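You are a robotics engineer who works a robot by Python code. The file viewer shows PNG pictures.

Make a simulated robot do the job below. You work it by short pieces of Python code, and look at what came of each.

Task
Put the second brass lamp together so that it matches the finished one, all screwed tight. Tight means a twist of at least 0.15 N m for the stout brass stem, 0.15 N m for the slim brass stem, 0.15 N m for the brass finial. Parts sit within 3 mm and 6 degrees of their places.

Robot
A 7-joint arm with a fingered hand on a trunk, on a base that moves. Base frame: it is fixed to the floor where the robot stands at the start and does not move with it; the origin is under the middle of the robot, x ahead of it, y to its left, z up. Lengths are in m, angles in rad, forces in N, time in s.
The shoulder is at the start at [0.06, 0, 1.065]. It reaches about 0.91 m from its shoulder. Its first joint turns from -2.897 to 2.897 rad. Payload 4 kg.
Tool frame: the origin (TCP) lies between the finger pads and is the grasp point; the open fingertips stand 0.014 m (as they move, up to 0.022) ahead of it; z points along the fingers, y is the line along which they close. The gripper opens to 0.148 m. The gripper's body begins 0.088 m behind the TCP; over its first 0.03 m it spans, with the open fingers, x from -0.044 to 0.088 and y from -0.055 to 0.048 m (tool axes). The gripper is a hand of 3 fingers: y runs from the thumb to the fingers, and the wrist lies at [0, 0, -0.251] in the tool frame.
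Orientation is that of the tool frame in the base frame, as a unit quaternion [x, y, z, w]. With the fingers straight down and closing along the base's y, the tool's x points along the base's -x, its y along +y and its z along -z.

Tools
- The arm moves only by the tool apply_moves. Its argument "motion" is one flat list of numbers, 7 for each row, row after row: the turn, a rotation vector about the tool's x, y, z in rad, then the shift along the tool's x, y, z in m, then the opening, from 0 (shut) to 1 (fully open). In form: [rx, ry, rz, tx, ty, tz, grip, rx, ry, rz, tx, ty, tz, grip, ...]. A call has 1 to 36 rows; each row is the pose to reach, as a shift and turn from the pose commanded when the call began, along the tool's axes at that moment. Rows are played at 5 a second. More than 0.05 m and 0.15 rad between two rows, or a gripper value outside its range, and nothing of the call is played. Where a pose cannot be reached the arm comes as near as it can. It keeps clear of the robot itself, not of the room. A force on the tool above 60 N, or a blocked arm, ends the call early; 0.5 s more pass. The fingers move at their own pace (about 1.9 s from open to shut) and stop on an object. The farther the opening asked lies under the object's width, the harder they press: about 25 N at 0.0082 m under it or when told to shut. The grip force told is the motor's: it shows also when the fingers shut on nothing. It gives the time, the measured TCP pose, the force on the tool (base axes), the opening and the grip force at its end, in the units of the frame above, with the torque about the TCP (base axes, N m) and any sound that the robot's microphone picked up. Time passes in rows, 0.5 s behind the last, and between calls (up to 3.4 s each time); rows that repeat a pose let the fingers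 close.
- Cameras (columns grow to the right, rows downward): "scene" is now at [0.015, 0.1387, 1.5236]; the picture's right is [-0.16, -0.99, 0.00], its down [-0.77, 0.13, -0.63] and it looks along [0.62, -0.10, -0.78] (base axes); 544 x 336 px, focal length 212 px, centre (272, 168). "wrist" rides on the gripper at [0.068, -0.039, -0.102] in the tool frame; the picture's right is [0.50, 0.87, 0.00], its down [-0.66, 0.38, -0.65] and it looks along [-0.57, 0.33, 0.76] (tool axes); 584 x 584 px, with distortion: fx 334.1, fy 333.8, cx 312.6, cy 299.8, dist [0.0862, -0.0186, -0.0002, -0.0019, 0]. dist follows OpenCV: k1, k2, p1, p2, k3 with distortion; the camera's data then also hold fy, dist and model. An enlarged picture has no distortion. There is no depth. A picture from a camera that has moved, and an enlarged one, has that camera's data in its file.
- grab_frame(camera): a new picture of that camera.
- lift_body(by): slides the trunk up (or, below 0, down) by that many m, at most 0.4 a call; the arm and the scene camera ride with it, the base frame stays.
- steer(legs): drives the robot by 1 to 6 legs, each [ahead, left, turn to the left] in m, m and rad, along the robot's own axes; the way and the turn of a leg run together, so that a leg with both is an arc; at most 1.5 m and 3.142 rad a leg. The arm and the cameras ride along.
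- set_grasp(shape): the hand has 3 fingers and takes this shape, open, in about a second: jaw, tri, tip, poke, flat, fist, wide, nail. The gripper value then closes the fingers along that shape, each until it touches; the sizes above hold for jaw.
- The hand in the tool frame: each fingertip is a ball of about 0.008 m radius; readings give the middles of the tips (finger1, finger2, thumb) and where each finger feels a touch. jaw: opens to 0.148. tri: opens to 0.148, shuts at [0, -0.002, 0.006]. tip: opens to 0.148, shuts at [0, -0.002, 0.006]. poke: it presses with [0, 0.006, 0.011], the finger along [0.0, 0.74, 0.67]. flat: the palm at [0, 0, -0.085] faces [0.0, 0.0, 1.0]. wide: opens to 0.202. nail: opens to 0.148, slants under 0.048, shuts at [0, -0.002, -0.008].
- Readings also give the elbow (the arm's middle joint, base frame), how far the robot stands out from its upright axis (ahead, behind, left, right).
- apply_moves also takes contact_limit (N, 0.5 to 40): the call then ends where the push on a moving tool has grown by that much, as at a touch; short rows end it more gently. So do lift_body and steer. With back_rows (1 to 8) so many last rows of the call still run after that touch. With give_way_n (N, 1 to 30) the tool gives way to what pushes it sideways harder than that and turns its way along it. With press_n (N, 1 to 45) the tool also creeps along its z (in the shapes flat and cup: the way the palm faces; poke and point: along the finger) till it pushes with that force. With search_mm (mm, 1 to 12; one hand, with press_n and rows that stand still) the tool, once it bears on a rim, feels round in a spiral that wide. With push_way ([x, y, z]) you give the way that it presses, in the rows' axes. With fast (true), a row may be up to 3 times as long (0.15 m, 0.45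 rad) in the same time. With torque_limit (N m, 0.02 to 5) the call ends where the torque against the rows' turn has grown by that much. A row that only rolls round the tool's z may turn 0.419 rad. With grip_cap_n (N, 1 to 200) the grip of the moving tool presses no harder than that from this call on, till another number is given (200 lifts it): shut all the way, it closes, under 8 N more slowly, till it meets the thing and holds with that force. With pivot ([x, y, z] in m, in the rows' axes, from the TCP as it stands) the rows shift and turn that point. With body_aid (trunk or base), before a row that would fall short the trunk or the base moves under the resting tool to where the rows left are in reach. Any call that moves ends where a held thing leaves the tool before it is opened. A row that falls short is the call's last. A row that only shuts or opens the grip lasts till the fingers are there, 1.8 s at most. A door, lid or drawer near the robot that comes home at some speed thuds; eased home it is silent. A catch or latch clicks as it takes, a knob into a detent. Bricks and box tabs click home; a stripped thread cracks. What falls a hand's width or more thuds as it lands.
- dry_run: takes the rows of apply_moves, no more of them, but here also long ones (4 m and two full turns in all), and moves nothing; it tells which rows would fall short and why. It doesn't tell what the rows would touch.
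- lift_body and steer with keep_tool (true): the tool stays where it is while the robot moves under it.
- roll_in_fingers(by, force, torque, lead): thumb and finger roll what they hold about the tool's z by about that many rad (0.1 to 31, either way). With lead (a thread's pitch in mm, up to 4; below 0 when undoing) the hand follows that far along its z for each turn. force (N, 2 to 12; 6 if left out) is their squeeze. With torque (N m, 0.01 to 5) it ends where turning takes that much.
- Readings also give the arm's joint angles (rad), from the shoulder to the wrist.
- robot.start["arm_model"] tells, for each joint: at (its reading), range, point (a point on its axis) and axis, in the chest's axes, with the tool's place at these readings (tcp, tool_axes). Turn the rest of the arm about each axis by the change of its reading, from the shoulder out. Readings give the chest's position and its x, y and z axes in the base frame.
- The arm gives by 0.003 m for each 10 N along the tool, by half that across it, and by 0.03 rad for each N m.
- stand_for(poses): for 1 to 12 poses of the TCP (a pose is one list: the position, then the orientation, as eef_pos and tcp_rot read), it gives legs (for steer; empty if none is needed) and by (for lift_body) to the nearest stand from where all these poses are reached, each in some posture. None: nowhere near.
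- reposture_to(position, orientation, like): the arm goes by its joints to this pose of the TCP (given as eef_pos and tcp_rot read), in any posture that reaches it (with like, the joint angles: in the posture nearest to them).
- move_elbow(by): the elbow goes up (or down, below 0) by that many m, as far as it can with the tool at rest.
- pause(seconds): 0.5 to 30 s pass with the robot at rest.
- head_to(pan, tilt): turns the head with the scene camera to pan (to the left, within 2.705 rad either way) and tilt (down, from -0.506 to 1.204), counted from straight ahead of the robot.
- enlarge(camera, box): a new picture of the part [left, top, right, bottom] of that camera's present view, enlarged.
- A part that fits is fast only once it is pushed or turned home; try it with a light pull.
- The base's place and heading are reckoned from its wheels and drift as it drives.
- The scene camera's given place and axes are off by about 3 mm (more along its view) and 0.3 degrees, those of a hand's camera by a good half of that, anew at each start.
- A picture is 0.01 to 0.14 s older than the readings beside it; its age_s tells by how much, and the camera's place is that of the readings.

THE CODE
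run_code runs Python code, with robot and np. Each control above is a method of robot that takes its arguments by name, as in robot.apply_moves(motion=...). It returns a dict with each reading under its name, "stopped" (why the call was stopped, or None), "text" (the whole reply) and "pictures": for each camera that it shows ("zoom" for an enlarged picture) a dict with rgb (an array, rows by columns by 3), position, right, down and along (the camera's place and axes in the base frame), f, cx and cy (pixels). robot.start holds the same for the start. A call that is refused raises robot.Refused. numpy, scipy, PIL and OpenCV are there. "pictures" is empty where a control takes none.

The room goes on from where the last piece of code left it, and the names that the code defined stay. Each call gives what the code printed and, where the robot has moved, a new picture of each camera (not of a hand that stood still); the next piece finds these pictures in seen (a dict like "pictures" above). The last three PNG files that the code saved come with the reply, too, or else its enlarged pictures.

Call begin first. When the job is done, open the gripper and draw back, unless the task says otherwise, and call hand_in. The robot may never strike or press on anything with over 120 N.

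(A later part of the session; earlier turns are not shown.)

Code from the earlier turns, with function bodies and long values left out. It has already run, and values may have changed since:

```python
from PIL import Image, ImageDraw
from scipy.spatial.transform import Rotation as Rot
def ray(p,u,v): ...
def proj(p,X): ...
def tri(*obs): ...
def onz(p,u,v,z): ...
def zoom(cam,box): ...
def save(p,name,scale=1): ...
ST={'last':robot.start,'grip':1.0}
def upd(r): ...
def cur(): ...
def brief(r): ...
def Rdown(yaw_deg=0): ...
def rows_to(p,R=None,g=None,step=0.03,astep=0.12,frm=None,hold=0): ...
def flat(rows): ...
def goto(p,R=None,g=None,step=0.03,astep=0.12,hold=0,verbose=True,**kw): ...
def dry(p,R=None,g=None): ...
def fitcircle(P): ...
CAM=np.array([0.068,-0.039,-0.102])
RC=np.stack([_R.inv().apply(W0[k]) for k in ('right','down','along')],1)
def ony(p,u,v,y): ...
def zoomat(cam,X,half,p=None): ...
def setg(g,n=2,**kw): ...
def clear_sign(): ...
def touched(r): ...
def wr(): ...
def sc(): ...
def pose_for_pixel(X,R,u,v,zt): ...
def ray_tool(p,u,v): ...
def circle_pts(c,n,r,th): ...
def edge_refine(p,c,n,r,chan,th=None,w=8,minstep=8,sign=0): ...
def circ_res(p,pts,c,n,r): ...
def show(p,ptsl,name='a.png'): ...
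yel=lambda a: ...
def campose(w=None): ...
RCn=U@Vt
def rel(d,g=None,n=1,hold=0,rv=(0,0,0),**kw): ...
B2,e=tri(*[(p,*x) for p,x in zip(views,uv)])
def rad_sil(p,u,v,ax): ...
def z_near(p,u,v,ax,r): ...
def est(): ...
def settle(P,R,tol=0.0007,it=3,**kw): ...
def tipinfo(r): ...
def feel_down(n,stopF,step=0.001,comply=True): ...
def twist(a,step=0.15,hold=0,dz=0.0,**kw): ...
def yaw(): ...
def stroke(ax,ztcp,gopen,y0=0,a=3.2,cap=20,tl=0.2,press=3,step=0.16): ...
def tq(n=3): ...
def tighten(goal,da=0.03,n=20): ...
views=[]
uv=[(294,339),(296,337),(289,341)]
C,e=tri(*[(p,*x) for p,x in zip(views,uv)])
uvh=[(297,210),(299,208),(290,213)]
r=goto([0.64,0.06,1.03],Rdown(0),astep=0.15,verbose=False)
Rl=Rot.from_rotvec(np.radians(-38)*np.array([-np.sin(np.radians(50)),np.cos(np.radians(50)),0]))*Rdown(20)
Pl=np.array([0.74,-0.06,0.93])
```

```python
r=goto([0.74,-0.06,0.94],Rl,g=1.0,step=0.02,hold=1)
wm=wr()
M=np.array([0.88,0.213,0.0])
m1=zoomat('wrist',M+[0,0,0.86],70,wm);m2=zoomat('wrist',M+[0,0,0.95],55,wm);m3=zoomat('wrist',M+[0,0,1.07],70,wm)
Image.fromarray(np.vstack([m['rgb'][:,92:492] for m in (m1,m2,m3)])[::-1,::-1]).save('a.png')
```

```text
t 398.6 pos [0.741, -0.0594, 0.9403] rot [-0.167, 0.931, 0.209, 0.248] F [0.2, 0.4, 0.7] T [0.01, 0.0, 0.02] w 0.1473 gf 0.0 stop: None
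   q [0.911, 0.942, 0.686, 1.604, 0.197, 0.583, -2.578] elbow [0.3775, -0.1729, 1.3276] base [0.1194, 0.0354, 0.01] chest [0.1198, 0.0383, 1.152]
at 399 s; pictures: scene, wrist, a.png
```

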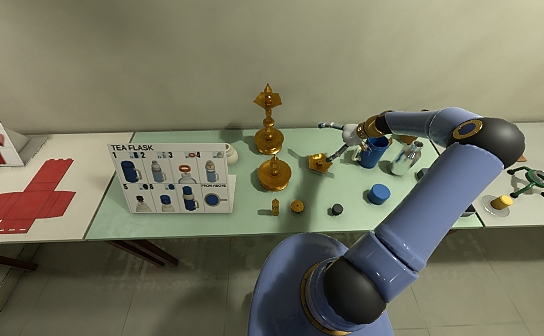

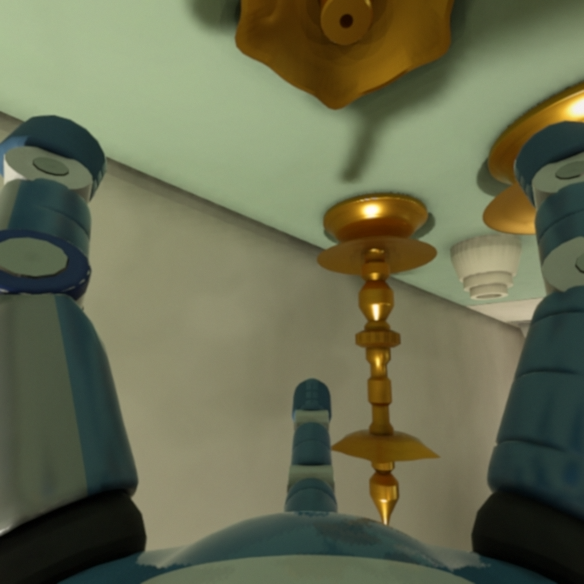

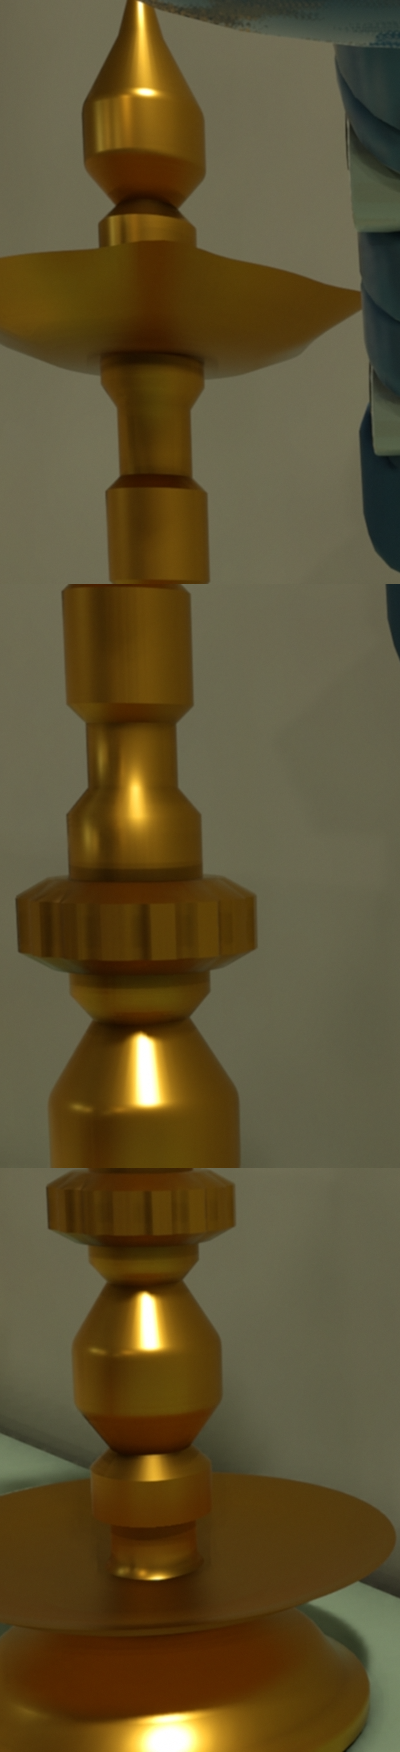

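```python
r=goto([0.64,-0.02,1.0],Rdown(0),g=0.52,step=0.025,verbose=False)
G=np.array([0.515,0.0875,0.802])
views=[]
r=goto([G[0],G[1]-0.01,0.96],Rdown(-120),hold=1,astep=0.15)
views.append(zoomat('wrist',G,55))
r=goto([G[0],G[1],0.96],Rdown(0),hold=1,astep=0.15)
views.append(zoomat('wrist',G,55))
r=goto([G[0],G[1],0.86],Rdown(0),hold=1,step=0.015,contact_limit=4)
views.append(zoomat('wrist',G,70))
```

```text
t 403.8 pos [0.5132, 0.0788, 0.9608] rot [0.866, 0.499, -0.002, 0.0] F [0.1, -0.1, 0.2] T [0.01, 0.01, 0.0] w 0.0769 gf 0.0 stop: None
   q [-0.319, 0.298, -0.232, 2.276, 0.119, 0.581, 0.534] elbow [0.3075, 0.0762, 1.4653] base [0.1194, 0.0354, 0.01] chest [0.1198, 0.0386, 1.152]
t 407.2 pos [0.518, 0.0877, 0.9608] rot [-0.002, 1.0, -0.001, -0.001] F [1.2, -0.5, 0.3] T [0.04, -0.03, 0.01] w 0.0769 gf 0.0 stop: None
   q [0.038, 0.304, 0.19, 2.264, -0.103, 0.585, -1.333] elbow [0.3143, 0.0411, 1.4608] base [0.1194, 0.0354, 0.01] chest [0.1196, 0.0385, 1.1519]
t 411.7 pos [0.5132, 0.0869, 0.8591] rot [-0.001, 1.0, -0.001, -0.001] F [-0.7, 0.0, -0.5] T [-0.01, 0.02, -0.04] w 0.0769 gf 0.0 stop: None
   q [-0.045, 0.59, 0.098, 2.286, -0.204, 0.276, -1.237] elbow [0.3958, 0.0529, 1.4116] base [0.1194, 0.0354, 0.01] chest [0.1197, 0.0386, 1.1519]
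at 412 s; pictures: scene, wrist, 563_zoom.png, 566_zoom.png, 569_zoom.png
```

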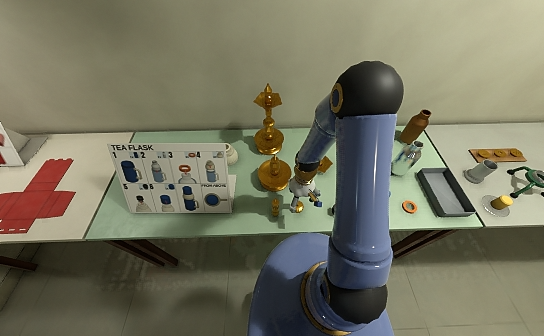

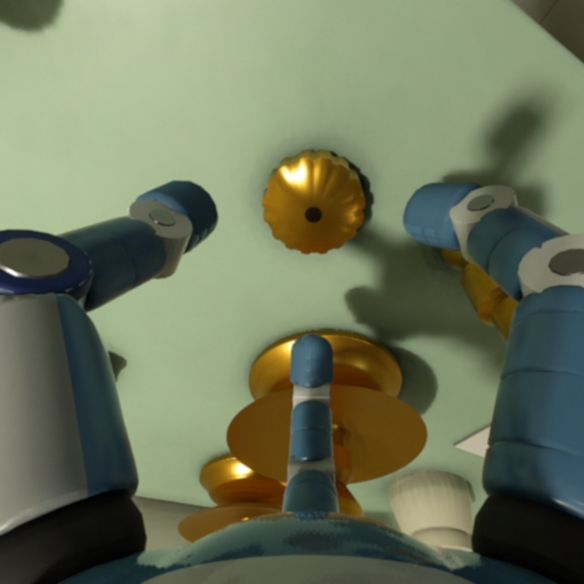

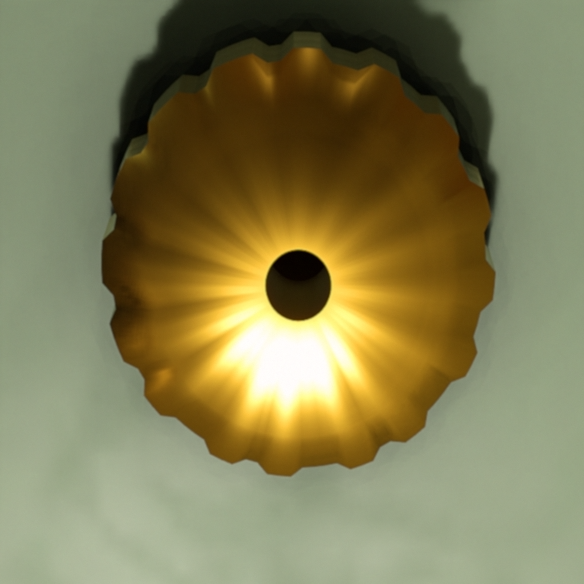

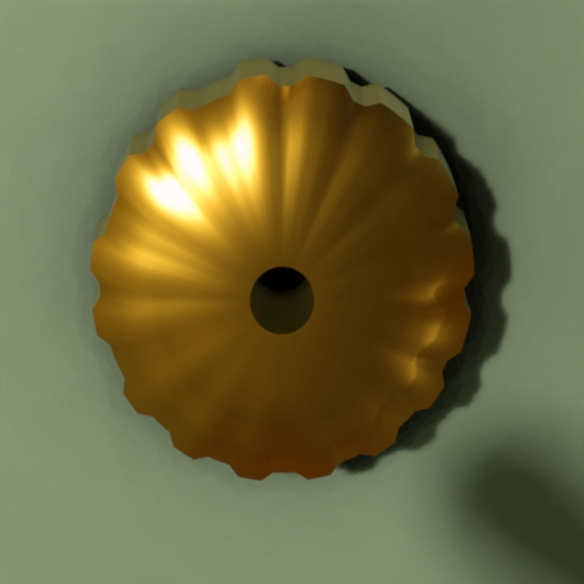

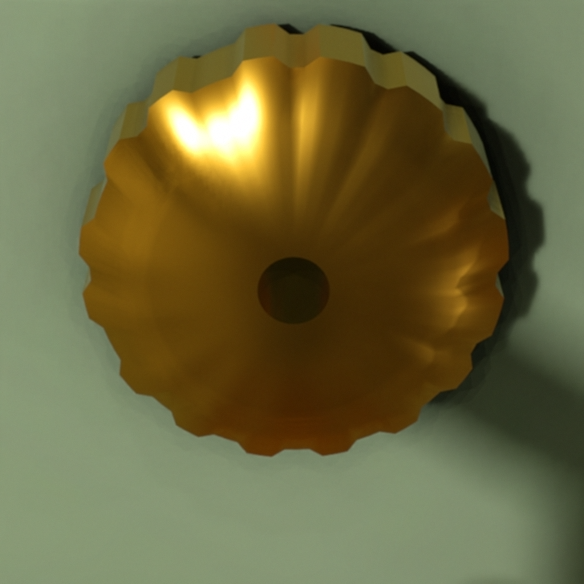

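```python
uv=[(298.5,285),(282,300),(293.5,290)]
G,e=tri(*[(p,*x) for p,x in zip(views,uv)]);print(G,e)
v=views[2];print('hole',fitcircle([onz(v,*x,G[2]) for x in [(258,290),(293,257),(329,290),(293,324)]]))
r=goto([G[0],G[1],0.815],Rdown(0),step=0.01,contact_limit=4)
settle([G[0],G[1],0.812],Rdown(0))
r=rel([0,0,-0.0135],n=6,hold=1);print(est()[0],r['force'],r.get('touch'))
g0=zoom('wrist',[212,170,412,370])
```

```text
[0.516  0.0877 0.8015] [0.0002, 0.001, 0.0009]
hole (array([0.5153, 0.0881]), np.float64(0.004464983953582751), np.float64(4.728669439046124e-05))
t 414.0 pos [0.5178, 0.0891, 0.8147] rot [-0.001, 1.0, 0.004, -0.001] F [0.0, 0.1, 0.4] T [0.0, 0.0, -0.01] w 0.0769 gf 0.1 stop: None
   q [-0.066, 0.73, 0.07, 2.244, -0.223, 0.175, -1.225] elbow [0.4315, 0.0616, 1.3808] base [0.1194, 0.0354, 0.01] chest [0.1198, 0.0385, 1.1519]
settled [0.5161 0.0874 0.8126] [-0.1593 -0.0659 -0.2677]
[0.5159 0.0875 0.7991] [0.8, 0.5, -0.2] None
at 417 s; pictures: scene, wrist, 581_zoom.png
```

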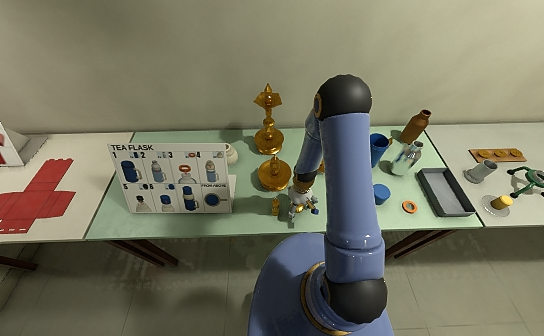

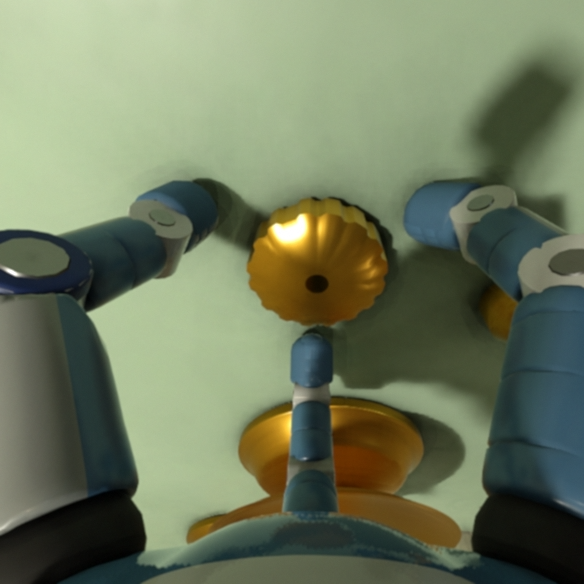

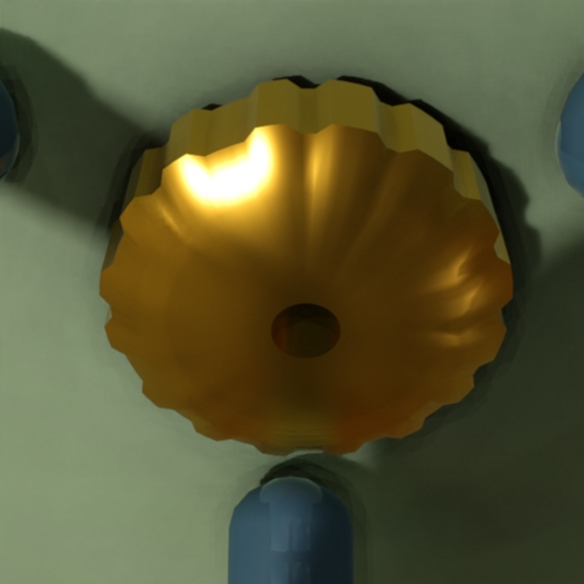

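```python
print(onz(g0,306,331,0.8015))
r=rel([-0.0008,0.0013,-0.001],hold=1);print(est()[0],r.get('touch'))
r=setg(0.0,n=3,grip_cap_n=5);tipinfo(r)
r=setg(0.0,n=4,grip_cap_n=16);tipinfo(r);brief(r)
g1=zoom('wrist',[212,170,412,370]);print(est()[0],campose()[0])
r=rel([0,0,0.03],n=6,hold=3);brief(r);tipinfo(r);print(r['mean force'])
g2=zoom('wrist',[212,170,412,370])
```

```text
[0.5146 0.0885 0.8015]
[0.5166 0.0874 0.7984] None
w 0.0468 gf 5.0 tips [[0.0286, 0.0168, 0.0064], [-0.0283, 0.0158, 0.0055], [0.0, -0.0312, 0.0061]] touch [[0.0232, 0.0133, 0.0056], [-0.0218, 0.0129, 0.0062], [0.0014, -0.025, 0.0049]]
   touch circle (array([0.0008, 0.0007]), np.float64(0.02569658900390419))
w 0.046 gf 16.0 tips [[0.0282, 0.0169, 0.0051], [-0.0261, 0.0166, 0.005], [-0.0001, -0.0295, 0.0061]] touch [[0.0241, 0.014, 0.0058], [-0.0229, 0.013, 0.0053], [0.0009, -0.0255, 0.0064]]
   touch circle (array([0.0009, 0.0011]), np.float64(0.02658423568258933))
t 420.7 pos [0.5161, 0.0877, 0.7968] rot [0.002, 1.0, 0.0, 0.0] F [0.6, -1.5, -0.3] T [-0.06, 0.0, 0.02] w 0.046 gf 16.0 stop: None
   q [-0.103, 0.782, 0.037, 2.238, -0.227, 0.124, -1.204] elbow [0.4415, 0.071, 1.3629] base [0.1194, 0.0354, 0.01] chest [0.1198, 0.0385, 1.1519]
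[0.5168 0.0875 0.7979] [0.5175 0.0874 0.7991]
t 422.6 pos [0.5143, 0.0887, 0.8267] rot [0.002, 1.0, 0.0, 0.0] F [0.8, 0.2, -2.9] T [0.0, 0.0, -0.01] w 0.046 gf 15.5 stop: None
   q [-0.08, 0.688, 0.065, 2.267, -0.225, 0.19, -1.206] elbow [0.4225, 0.0665, 1.3872] base [0.1194, 0.0354, 0.01] chest [0.1199, 0.0386, 1.1519]
w 0.046 gf 15.5 tips [[0.0282, 0.0169, 0.0051], [-0.0261, 0.0166, 0.005], [-0.0001, -0.0295, 0.0061]] touch [[0.0234, 0.0141, 0.0066], [-0.022, 0.0142, 0.0047], [0.001, -0.0244, 0.0059]]
   touch circle (array([0.0007, 0.0016]), np.float64(0.025959116388245607))
[-0.26, -0.49, -2.74]
at 423 s; pictures: scene, wrist, 587_zoom.png, 591_zoom.png
```

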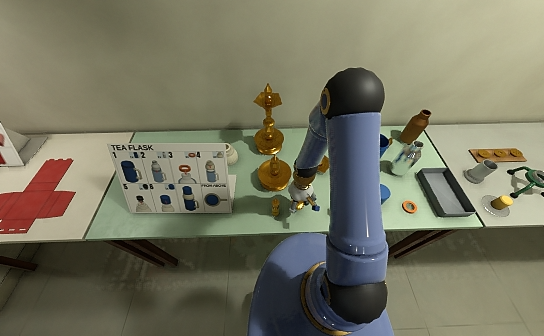

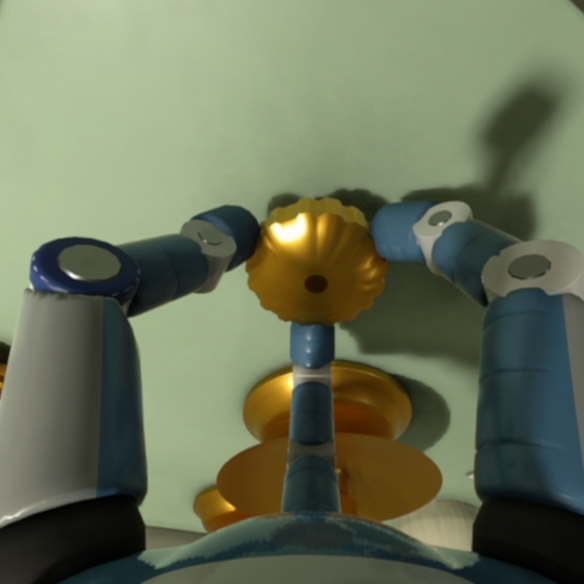

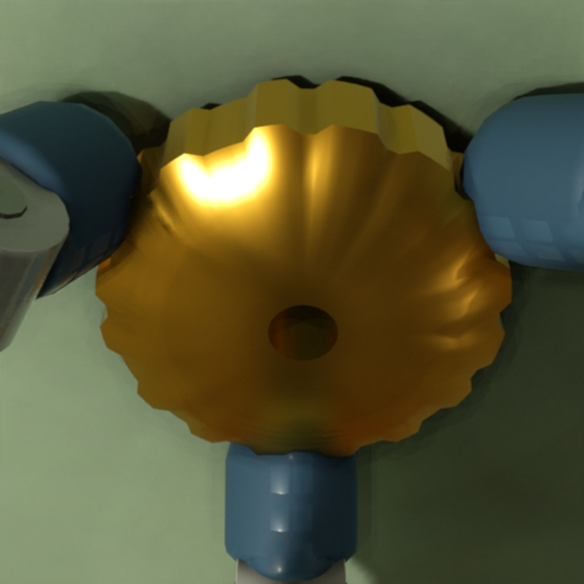

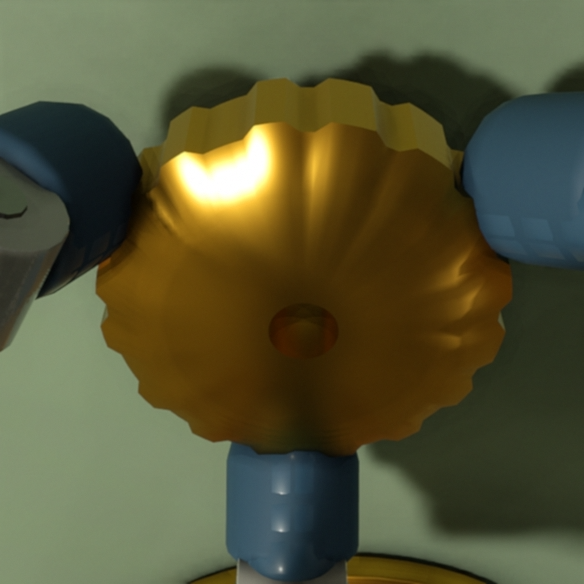

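```python
def in_tool(p,u,v,zt):
    d=RCn@np.array([(u-p['cx'])/p['f'],(v-p['cy'])/p['f'],1.0]);return CAM+d*(zt-CAM[2])/d[2]
off=in_tool(g2,303.5,331,-0.0035);print(off)
R=Rdown(0);P=C-R.apply([off[0],off[1],0]);print(P)
r=goto([0.53,0.08,0.92],R,step=0.015,verbose=False)
r=goto([0.56,0.10,1.01],R,step=0.015,verbose=False)
r=goto([P[0],P[1],1.01],R,step=0.015)
r=goto([P[0],P[1],0.985],R,step=0.008)
settle([P[0],P[1],0.984],R)
g3=zoom('wrist',[212,120,412,320]);g4=zoom('wrist',[212,170,412,370])
```

```text
[ 0.0017  0.0009 -0.0035]
[0.6576 0.1817 0.9591]
t 428.5 pos [0.6592, 0.1814, 1.0098] rot [0.001, 1.0, -0.004, 0.0] F [-0.6, -0.4, -4.0] T [-0.02, 0.0, 0.04] w 0.0467 gf 15.4 stop: None
   q [-0.127, 0.585, 0.213, 1.599, -0.147, 0.976, -1.169] elbow [0.3932, 0.0769, 1.4129] base [0.1194, 0.0354, 0.01] chest [0.1199, 0.0387, 1.1521]
t 429.8 pos [0.6576, 0.1797, 0.9841] rot [0.003, 1.0, 0.002, -0.001] F [0.4, -0.3, -3.5] T [-0.01, -0.03, 0.01] w 0.0468 gf 16.1 stop: None
   q [-0.122, 0.616, 0.211, 1.634, -0.148, 0.908, -1.168] elbow [0.3989, 0.0757, 1.4086] base [0.1194, 0.0354, 0.01] chest [0.1199, 0.0386, 1.1521]
settled [0.6578 0.181  0.9844] [-0.129   0.0901 -0.0465]
at 432 s; pictures: scene, wrist, 604_zoom.png, 605_zoom.png
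```

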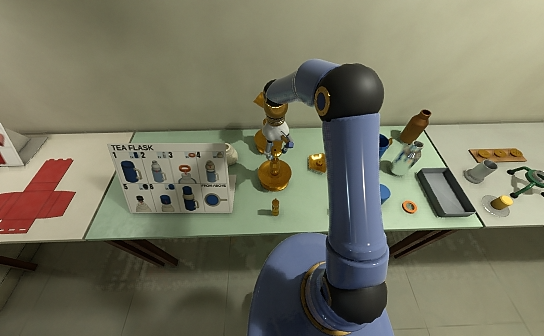

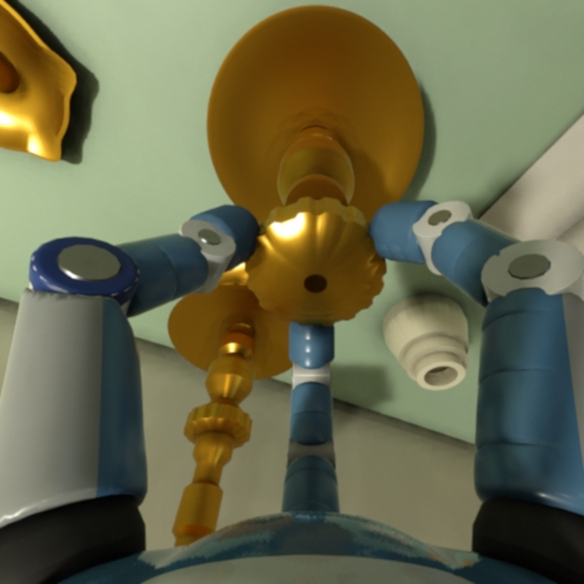

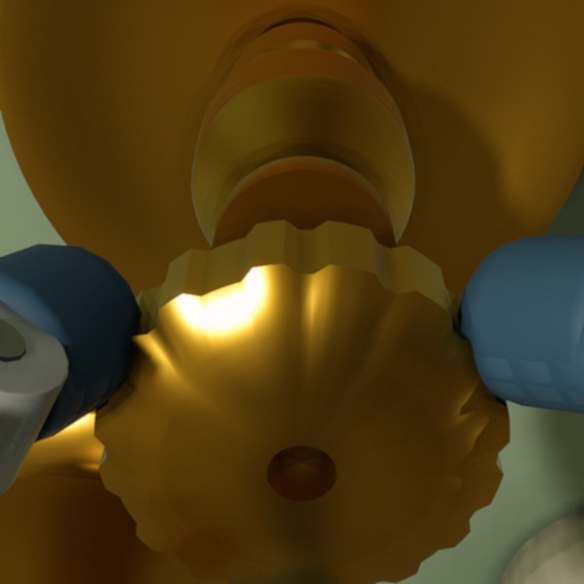

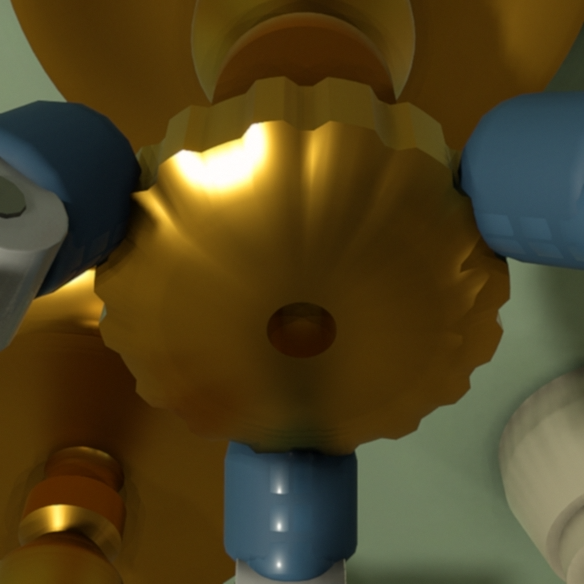

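```python
r=rel([0,0.0004,0],hold=1)
r=feel_down(42,0.0)
g3=zoom('wrist',[212,170,412,370])
```

```text
[0.6579 0.181  0.9844] [-0.22, -0.33, -3.61] [0.3, 0.5, -2.8] [-0.01, 0.02, 0.0]
[0.6587 0.1815 0.9834] [-0.42, 0.02, -3.18] [-0.2, 0.0, -3.1] [-0.01, 0.02, -0.02]
[0.6582 0.1812 0.982 ] [0.43, 0.24, -3.01] [-0.6, 0.6, -2.9] [0.0, -0.02, -0.02]
[0.6586 0.1826 0.9811] [-0.01, -0.41, -3.47] [0.5, 0.8, -3.8] [0.0, 0.02, -0.01]
[0.6586 0.1826 0.9812] [0.08, -0.03, -3.18] [-1.0, 0.0, -2.9] [-0.02, -0.01, 0.01]
[0.6583 0.1818 0.9785] [-0.19, 0.14, -3.09] [0.3, 0.7, -3.2] [0.03, 0.0, 0.0]
[0.6576 0.181  0.9776] [-0.15, -0.06, -3.19] [0.5, 0.3, -2.9] [-0.01, 0.01, -0.01]
[0.6572 0.1817 0.9758] [-0.05, 0.11, -3.18] [0.0, -1.2, -3.7] [0.03, 0.01, -0.01]
[0.658  0.182  0.9749] [-0.28, -0.07, -3.56] [0.5, 0.5, -3.4] [-0.03, -0.01, 0.01]
[0.6583 0.1821 0.9745] [0.08, 0.07, -3.34] [-0.2, 0.3, -3.8] [0.02, 0.01, 0.01]
[0.6577 0.1817 0.9732] [0.36, 0.17, -3.16] [-0.4, 0.0, -3.0] [0.02, -0.02, 0.0]
[0.658  0.1818 0.9729] [-0.62, 0.0, -3.04] [0.8, 0.2, -3.4] [-0.02, 0.02, 0.02]
[0.6578 0.1809 0.9706] [0.32, 0.43, -2.89] [-0.2, 0.3, -2.9] [0.02, 0.01, -0.03]
[0.6581 0.1815 0.9695] [-0.51, -0.52, -2.54] [0.0, -0.1, -3.7] [-0.02, 0.0, 0.02]
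[0.6584 0.1823 0.9685] [-1.06, -0.76, -3.29] [-1.1, 0.6, -3.2] [-0.01, -0.02, -0.03]
[0.6584 0.1824 0.9684] [-1.19, -0.31, -2.37] [-2.0, 0.4, -3.0] [-0.01, 0.01, 0.03]
[0.6571 0.1816 0.9669] [-1.23, -0.42, -2.96] [-0.8, -0.3, -3.4] [-0.03, 0.0, -0.03]
[0.6579 0.1813 0.9657] [-1.19, 0.42, -3.19] [-1.2, -0.7, -4.5] [0.0, -0.01, 0.04]
[0.6575 0.1819 0.9652] [-1.45, 0.72, -2.61] [-2.1, 0.0, -3.1] [0.02, 0.05, -0.02]
[0.6575 0.182  0.965 ] [-1.01, 0.75, -2.73] [-0.7, 0.4, -4.0] [0.0, 0.03, 0.02]
[0.6567 0.182  0.963 ] [-0.24, -0.08, -3.37] [1.0, -0.4, -2.8] [-0.01, 0.02, 0.01]
[0.6567 0.1821 0.9631] [0.21, -0.44, -3.47] [0.5, 0.1, -3.5] [-0.03, 0.0, 0.02]
[0.6571 0.1818 0.9622] [0.09, -0.02, -2.99] [-0.5, -0.2, -2.8] [-0.01, -0.01, -0.01]
[0.6574 0.1811 0.9607] [0.32, -0.18, -3.32] [-0.2, -0.1, -3.7] [-0.02, -0.03, 0.0]
[0.6563 0.1819 0.9585] [0.35, 0.29, -3.65] [0.0, -0.3, -2.9] [-0.01, 0.0, -0.02]
[0.6566 0.182  0.9582] [0.08, -0.01, -3.28] [0.2, -0.4, -3.1] [-0.01, -0.02, 0.02]
[0.6571 0.1811 0.9577] [0.26, 0.06, -3.31] [0.1, -0.2, -4.5] [-0.03, -0.02, 0.01]
[0.6574 0.1814 0.9565] [-0.37, 0.0, -3.06] [-0.4, -0.3, -3.2] [-0.01, 0.0, -0.01]
[0.6566 0.1814 0.9548] [-0.13, 0.25, -3.59] [0.0, -0.2, -3.7] [0.01, 0.0, 0.01]
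[0.6577 0.1809 0.9541] [-0.13, 0.05, -3.29] [0.4, 0.3, -3.0] [0.01, 0.05, 0.0]
[0.6576 0.1815 0.9526] [-0.52, -0.33, -3.13] [-0.4, -0.4, -3.3] [-0.01, 0.01, 0.02]
[0.6573 0.1814 0.9525] [-0.38, 0.39, -2.66] [-0.3, 0.3, -4.1] [0.01, 0.01, 0.01]
[0.658  0.1816 0.9516] [-0.57, -0.07, -3.09] [-0.5, -1.0, -2.7] [0.03, -0.01, -0.04]
[0.6581 0.1817 0.9496] [-1.08, 0.14, -2.93] [-0.2, 0.4, -2.1] [-0.02, 0.03, -0.02]
[0.6574 0.182  0.9488] [0.16, 0.39, -3.11] [0.3, 0.0, -2.7] [0.02, 0.01, 0.04]
[0.6573 0.1819 0.9483] [0.1, -0.23, -3.47] [-0.3, 0.7, -3.9] [-0.02, -0.02, 0.01]
[0.6578 0.1805 0.9474] [-0.4, 0.5, -3.3] [0.0, -0.9, -3.1] [0.01, -0.01, 0.0]
[0.657  0.1809 0.9463] [-0.1, 0.01, -3.63] [0.1, -0.7, -3.3] [0.03, 0.01, 0.0]
[0.6571 0.181  0.9461] [-0.04, -0.24, -2.53] [0.0, -0.6, -2.6] [-0.02, -0.01, -0.04]
[0.6571 0.181  0.9459] [-0.34, -0.57, -0.18] [0.9, -0.3, -0.8] [-0.02, -0.04, 0.0]
[0.657  0.1801 0.945 ] [-2.23, 0.83, 3.08] [-2.6, 1.6, 3.6] [-0.03, 0.03, 0.01]
at 463 s; pictures: scene, wrist, 690_zoom.png
```

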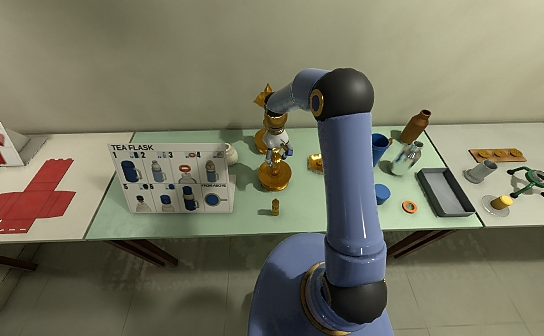

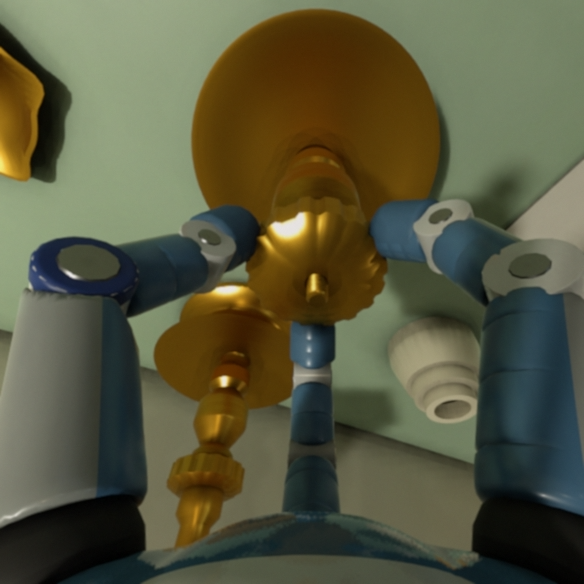

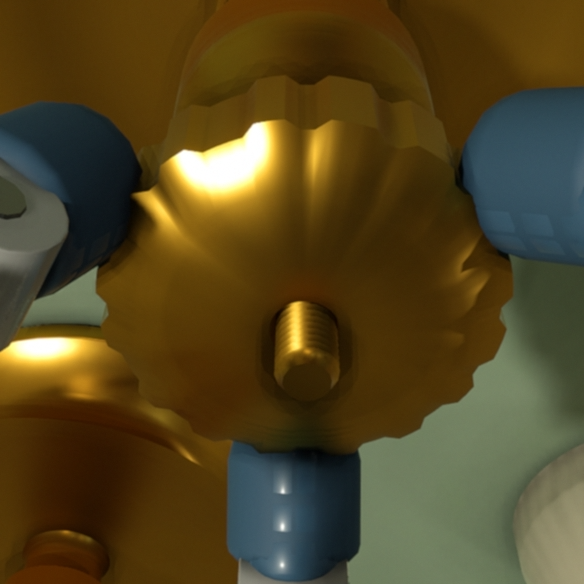

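```python
r=rel([0,0,0.0007],hold=1)
r=setg(0.5,n=2)
r=rel([0,0,0.06],n=6)
cv=[]
for yw in (0,-150):
    r=goto([C[0],C[1],1.01],Rdown(yw),hold=1,astep=0.15,verbose=False)
    cv.append(zoomat('wrist',C,49))
L=np.array([0.492,0.1805,0.906])
views=[]
r=goto([0.56,0.17,1.02],Rdown(-150),verbose=False)
r=goto([L[0],L[1],0.97],Rdown(-150),hold=1,astep=0.15)
views.append(zoomat('wrist',L-[0,0,0.02],70))
r=goto([L[0],L[1],0.97],Rdown(0),hold=1,astep=0.15)
views.append(zoomat('wrist',L-[0,0,0.02],70))
Image.fromarray(np.hstack([c['rgb'] for c in cv])).save('a.png')
Image.fromarray(np.hstack([c['rgb'] for c in views])).save('b.png')
```

```text
t 474.2 pos [0.4927, 0.18, 0.97] rot [0.966, 0.258, 0.001, 0.001] F [0.5, -0.2, 0.8] T [0.0, 0.02, -0.02] w 0.0748 gf 0.1 stop: None
   q [-0.723, 0.297, -0.339, 2.251, 0.162, 0.613, 1.325] elbow [0.2866, 0.1179, 1.4621] base [0.1194, 0.0354, 0.01] chest [0.1198, 0.0385, 1.1521]
t 478.3 pos [0.4913, 0.1812, 0.9692] rot [-0.004, 1.0, 0.001, 0.0] F [0.4, 0.0, -1.0] T [0.02, -0.01, -0.01] w 0.0748 gf 0.0 stop: None
   q [-0.262, 0.286, 0.171, 2.251, -0.08, 0.611, -1.077] elbow [0.303, 0.079, 1.4616] base [0.1194, 0.0354, 0.01] chest [0.1197, 0.0386, 1.1518]
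at 478 s; pictures: scene, wrist, a.png, b.png
```

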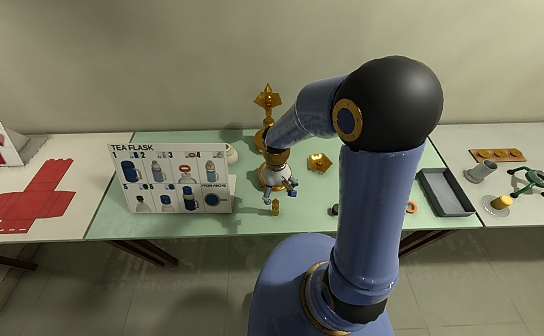

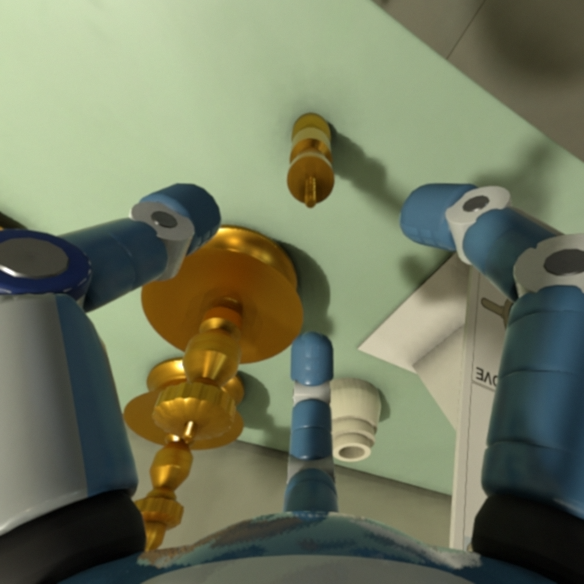

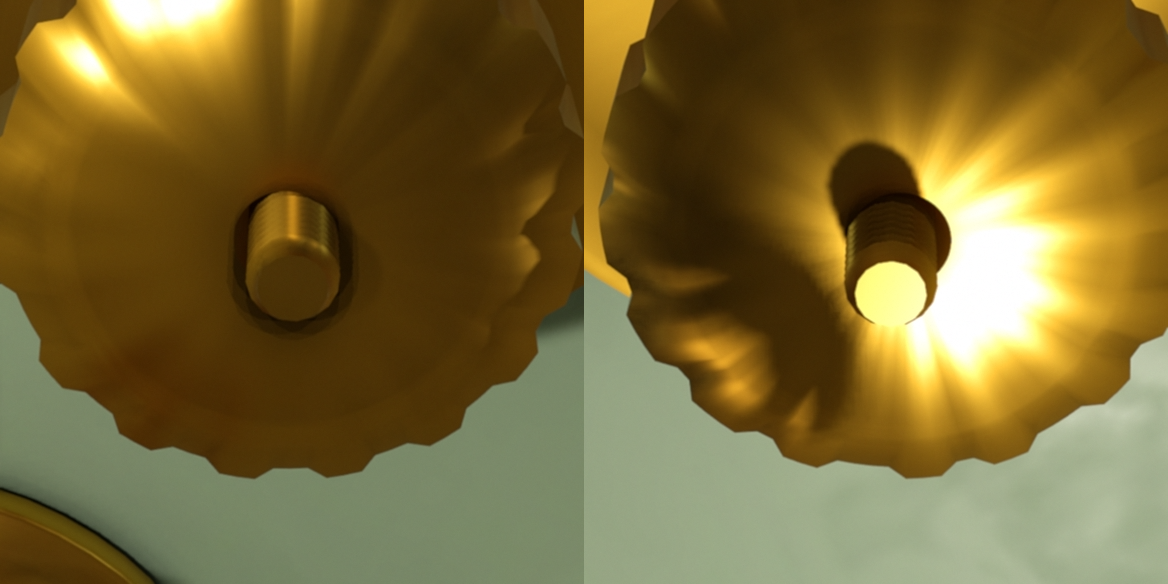

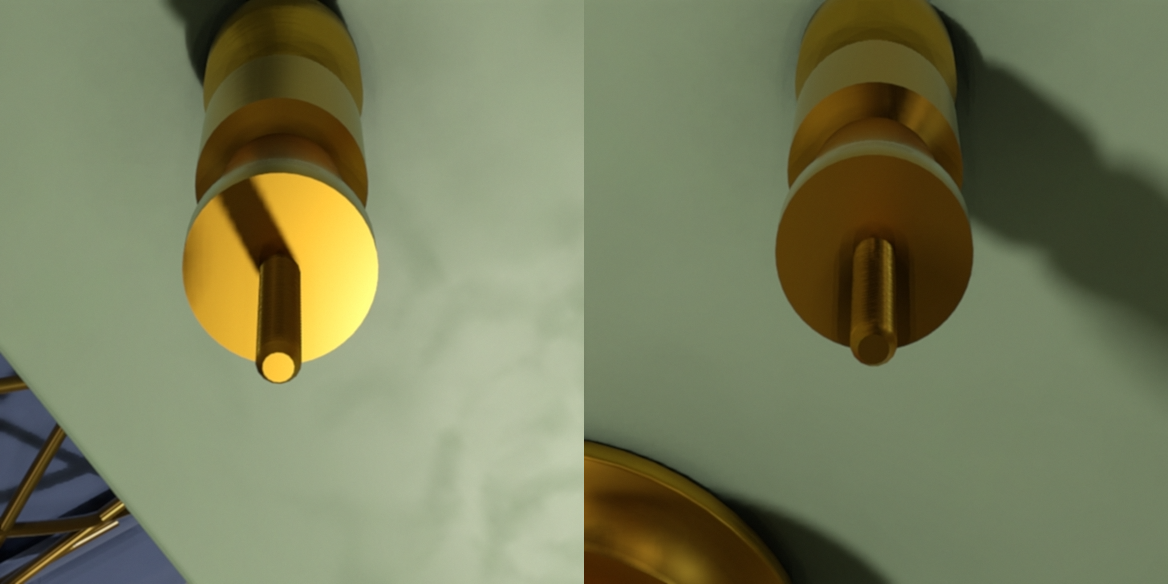

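```python
C2,e=tri((cv[0],293,287),(cv[1],891-584,293));print(C2,e)
L,e=tri((views[0],278,367),(views[1],873.5-584,349));print(L,e)
print('collar',tri((views[0],280.5,267),(views[1],874.5-584,251)))
v=views[1]
for vv in (40,83,140,154): print(vv,z_near(v,292,vv,L,0.0142))
print(rad_sil(v,788-584,175,L),rad_sil(v,963-584,175,L))
# the model's slim stem, from the level view
for vv in (0,40,120,140,200,240,292,305,370,385): print(vv, z_near(m2,584-92-130,584-vv,M,0.0142))
```

```text
[0.6564 0.1822 0.959 ] [0.0006, 0.0006]
[0.4904 0.1802 0.908 ] [0.0006, 0.0006]
collar (array([0.4904, 0.1802, 0.8762]), [0.0005, 0.0005])
40 0.8231
83 0.8471
140 0.8737
154 0.8795
(0.0141, 0.8531) (0.0132, 0.8519)
0 1.0154
40 1.0068
120 0.9894
140 0.985
code45:7: RuntimeWarning: invalid value encountered in sqrt
  t=(-b-np.sqrt(b*b-4*a*c))/(2*a);return round(float((o+t*d)[2]),4)
200 nan
240 nan
292 nan
305 nan
370 nan
385 nan
at 478 s; pictures: none, as the robot has not moved
```

```python
C=(C+C2)/2
R=Rdown(0)
r=goto([L[0],L[1],0.90],R,g=0.40,step=0.015,contact_limit=4)
r=goto([L[0],L[1],0.84],R,step=0.01,contact_limit=4)
settle([L[0],L[1],0.84],R);print(ST['last'].get('touch'))
r=setg(0.27,n=2)
g0=zoom('wrist',[172,170,452,450])
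```

```text
t 481.6 pos [0.4906, 0.1802, 0.8999] rot [0.002, 1.0, 0.001, -0.002] F [0.0, 0.4, -0.6] T [0.01, 0.02, -0.01] w 0.0578 gf 0.0 stop: None
   q [-0.302, 0.471, 0.127, 2.281, -0.141, 0.4, -1.011] elbow [0.3537, 0.1001, 1.4332] base [0.1194, 0.0354, 0.01] chest [0.1196, 0.0385, 1.1519]
t 484.5 pos [0.4896, 0.1806, 0.8413] rot [0.002, 1.0, 0.001, -0.002] F [-0.5, 0.0, 0.2] T [-0.01, 0.0, 0.0] w 0.0578 gf 0.1 stop: None
   q [-0.349, 0.648, 0.073, 2.267, -0.182, 0.236, -0.972] elbow [0.3977, 0.1214, 1.3966] base [0.1194, 0.0354, 0.01] chest [0.1197, 0.0386, 1.1519]
settled [0.4906 0.18   0.8404] [-0.2517  0.1201 -0.0383]
None
at 487 s; pictures: scene, wrist, 718_zoom.png
```

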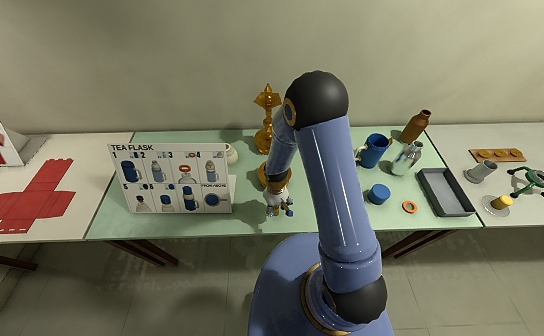

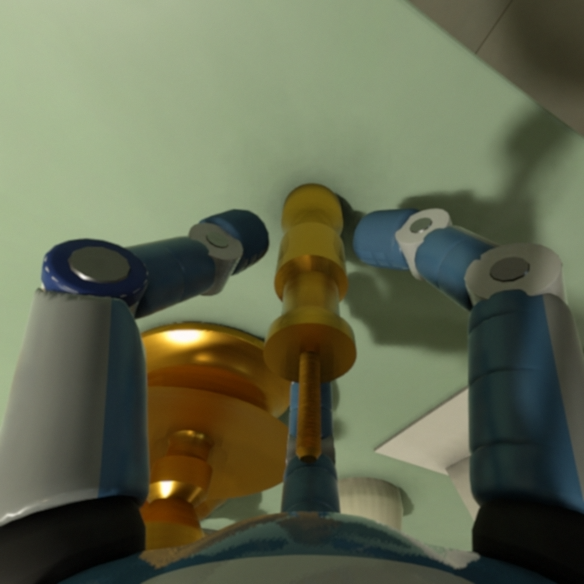

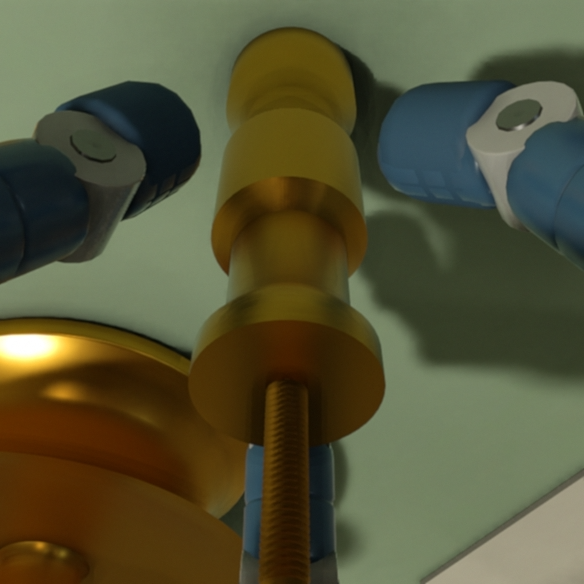

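```python
g0=zoom('wrist',[162,170,462,470])
r=setg(0.0,n=3,grip_cap_n=4);tipinfo(r)
r=setg(0.0,n=4,grip_cap_n=20);tipinfo(r);brief(r)
g1=zoom('wrist',[162,170,462,470]);print(est()[0])
r=rel([0,0,0.03],n=6,hold=3);brief(r);tipinfo(r);print(r['mean force'])
g2=zoom('wrist',[162,170,462,470])
Image.fromarray(np.hstack([g['rgb'][:,92:492] for g in (g0,g1,g2)])).save('a.png')
```

```text
w 0.0229 gf 3.2 tips [[0.0165, 0.0101, 0.0065], [-0.0181, 0.0098, 0.0076], [0.0001, -0.02, 0.0061]] touch [[0.012, 0.0065, 0.0065], [-0.0124, 0.0069, 0.0077], [-0.0009, -0.0151, 0.0054]]
   touch circle (array([-0.0003, -0.0008]), np.float64(0.014319021441831666))
w 0.0232 gf 14.9 tips [[0.0162, 0.0095, 0.0052], [-0.0167, 0.0107, 0.0054], [-0.0007, -0.0189, 0.0058]] touch [[0.0123, 0.0066, 0.0049], [-0.0117, 0.0076, 0.0055], [-0.0007, -0.0133, 0.0059]]
   touch circle (array([0.    , 0.0004]), np.float64(0.013743634029405453))
t 489.9 pos [0.4902, 0.1809, 0.8398] rot [-0.001, 1.0, -0.002, 0.0] F [0.0, -1.1, -0.2] T [0.0, -0.02, 0.01] w 0.0232 gf 14.9 stop: None
   q [-0.363, 0.653, 0.063, 2.265, -0.187, 0.23, -0.967] elbow [0.3979, 0.123, 1.3963] base [0.1194, 0.0354, 0.01] chest [0.1199, 0.0386, 1.1518]
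[0.4909 0.1806 0.8394]
t 491.8 pos [0.4896, 0.1788, 0.8696] rot [-0.001, 1.0, -0.002, -0.001] F [-0.1, 0.1, -3.1] T [-0.04, 0.01, 0.0] w 0.0233 gf 19.7 stop: None
   q [-0.333, 0.56, 0.094, 2.278, -0.176, 0.312, -0.979] elbow [0.3754, 0.1129, 1.4189] base [0.1194, 0.0354, 0.01] chest [0.1199, 0.0387, 1.1518]
w 0.0233 gf 19.7 tips [[0.0162, 0.0095, 0.0052], [-0.0167, 0.0107, 0.0054], [-0.0001, -0.0176, 0.0046]] touch [[0.0117, 0.0074, 0.0045], [-0.0118, 0.0073, 0.0062], [-0.0016, -0.0143, 0.0051]]
   touch circle (array([-0.    , -0.0003]), np.float64(0.014045202862261482))
[-0.01, 0.06, -3.97]
at 492 s; pictures: scene, wrist, a.png
```

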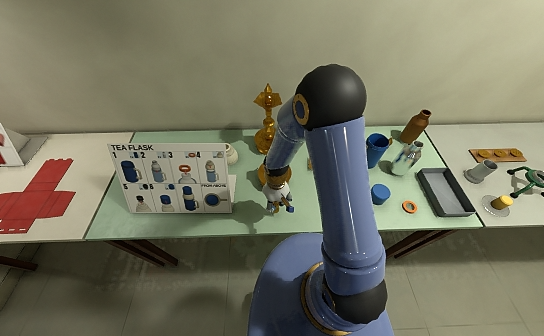

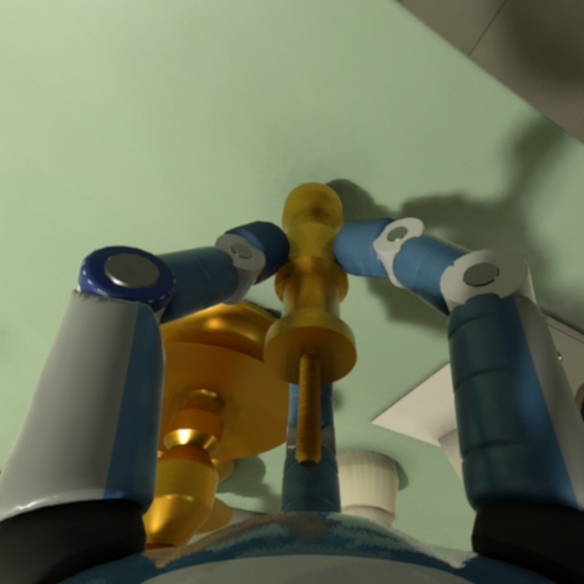

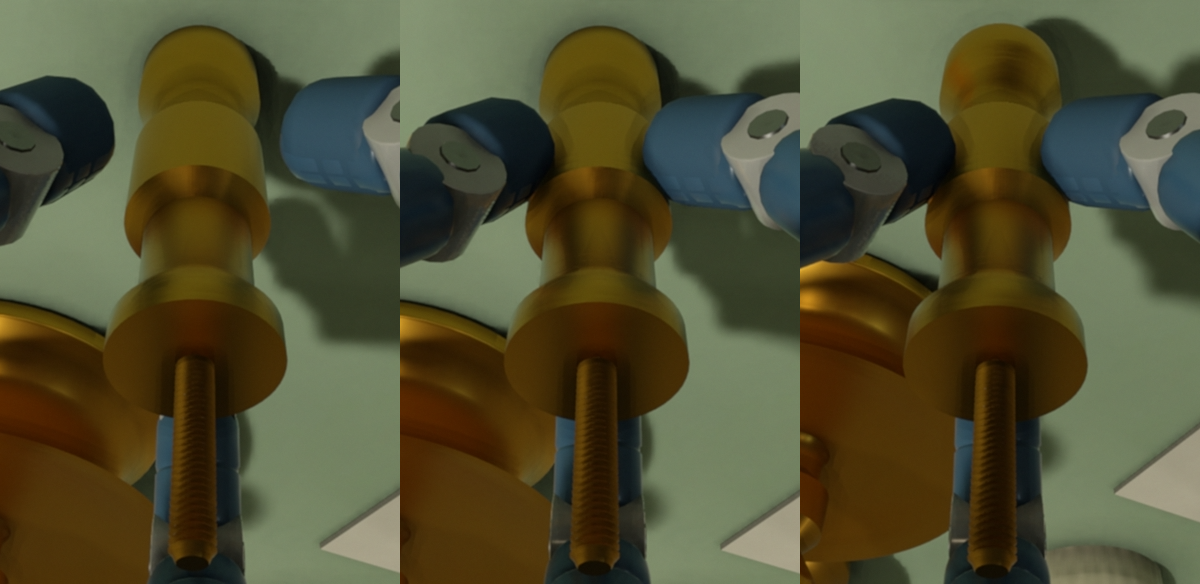

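```python
R=Rdown(0)
r=goto([L[0],L[1],1.05],R,step=0.015,verbose=False)
r=goto([C[0],C[1],1.05],R,step=0.015)
r=goto([C[0],C[1],1.026],R,step=0.008)
settle([C[0],C[1],1.025],R)
g3=zoom('wrist',[162,170,462,470]);g4=zoom('wrist',[252,130,372,250])
s=zoomat('scene',[C[0],C[1],0.97],45);save(s,'b.png',2)
save(g4,'a.png',1.5)
Image.fromarray(np.hstack([g['rgb'][:,92:492] for g in (g0,g2,g3)])).save('c.png')
```

```text
t 498.3 pos [0.6577, 0.1826, 1.0503] rot [0.0, 1.0, 0.002, 0.002] F [0.3, -0.3, -3.8] T [-0.01, -0.03, 0.01] w 0.0234 gf 20.1 stop: None
   q [-0.164, 0.518, 0.162, 1.567, -0.089, 1.056, -1.213] elbow [0.3759, 0.0831, 1.4255] base [0.1194, 0.0354, 0.01] chest [0.1198, 0.0386, 1.1518]
t 499.6 pos [0.6554, 0.1824, 1.0272] rot [-0.001, 1.0, 0.003, 0.004] F [-0.5, -0.9, -3.7] T [-0.03, 0.03, 0.03] w 0.0234 gf 20.2 stop: None
   q [-0.168, 0.543, 0.161, 1.606, -0.096, 0.995, -1.204] elbow [0.3792, 0.0796, 1.4202] base [0.1194, 0.0354, 0.01] chest [0.1198, 0.0386, 1.1518]
settled [0.6572 0.1816 1.0249] [ 0.1981  0.3027 -0.4632]
at 501 s; pictures: scene, wrist, b.png, a.png, c.png
```

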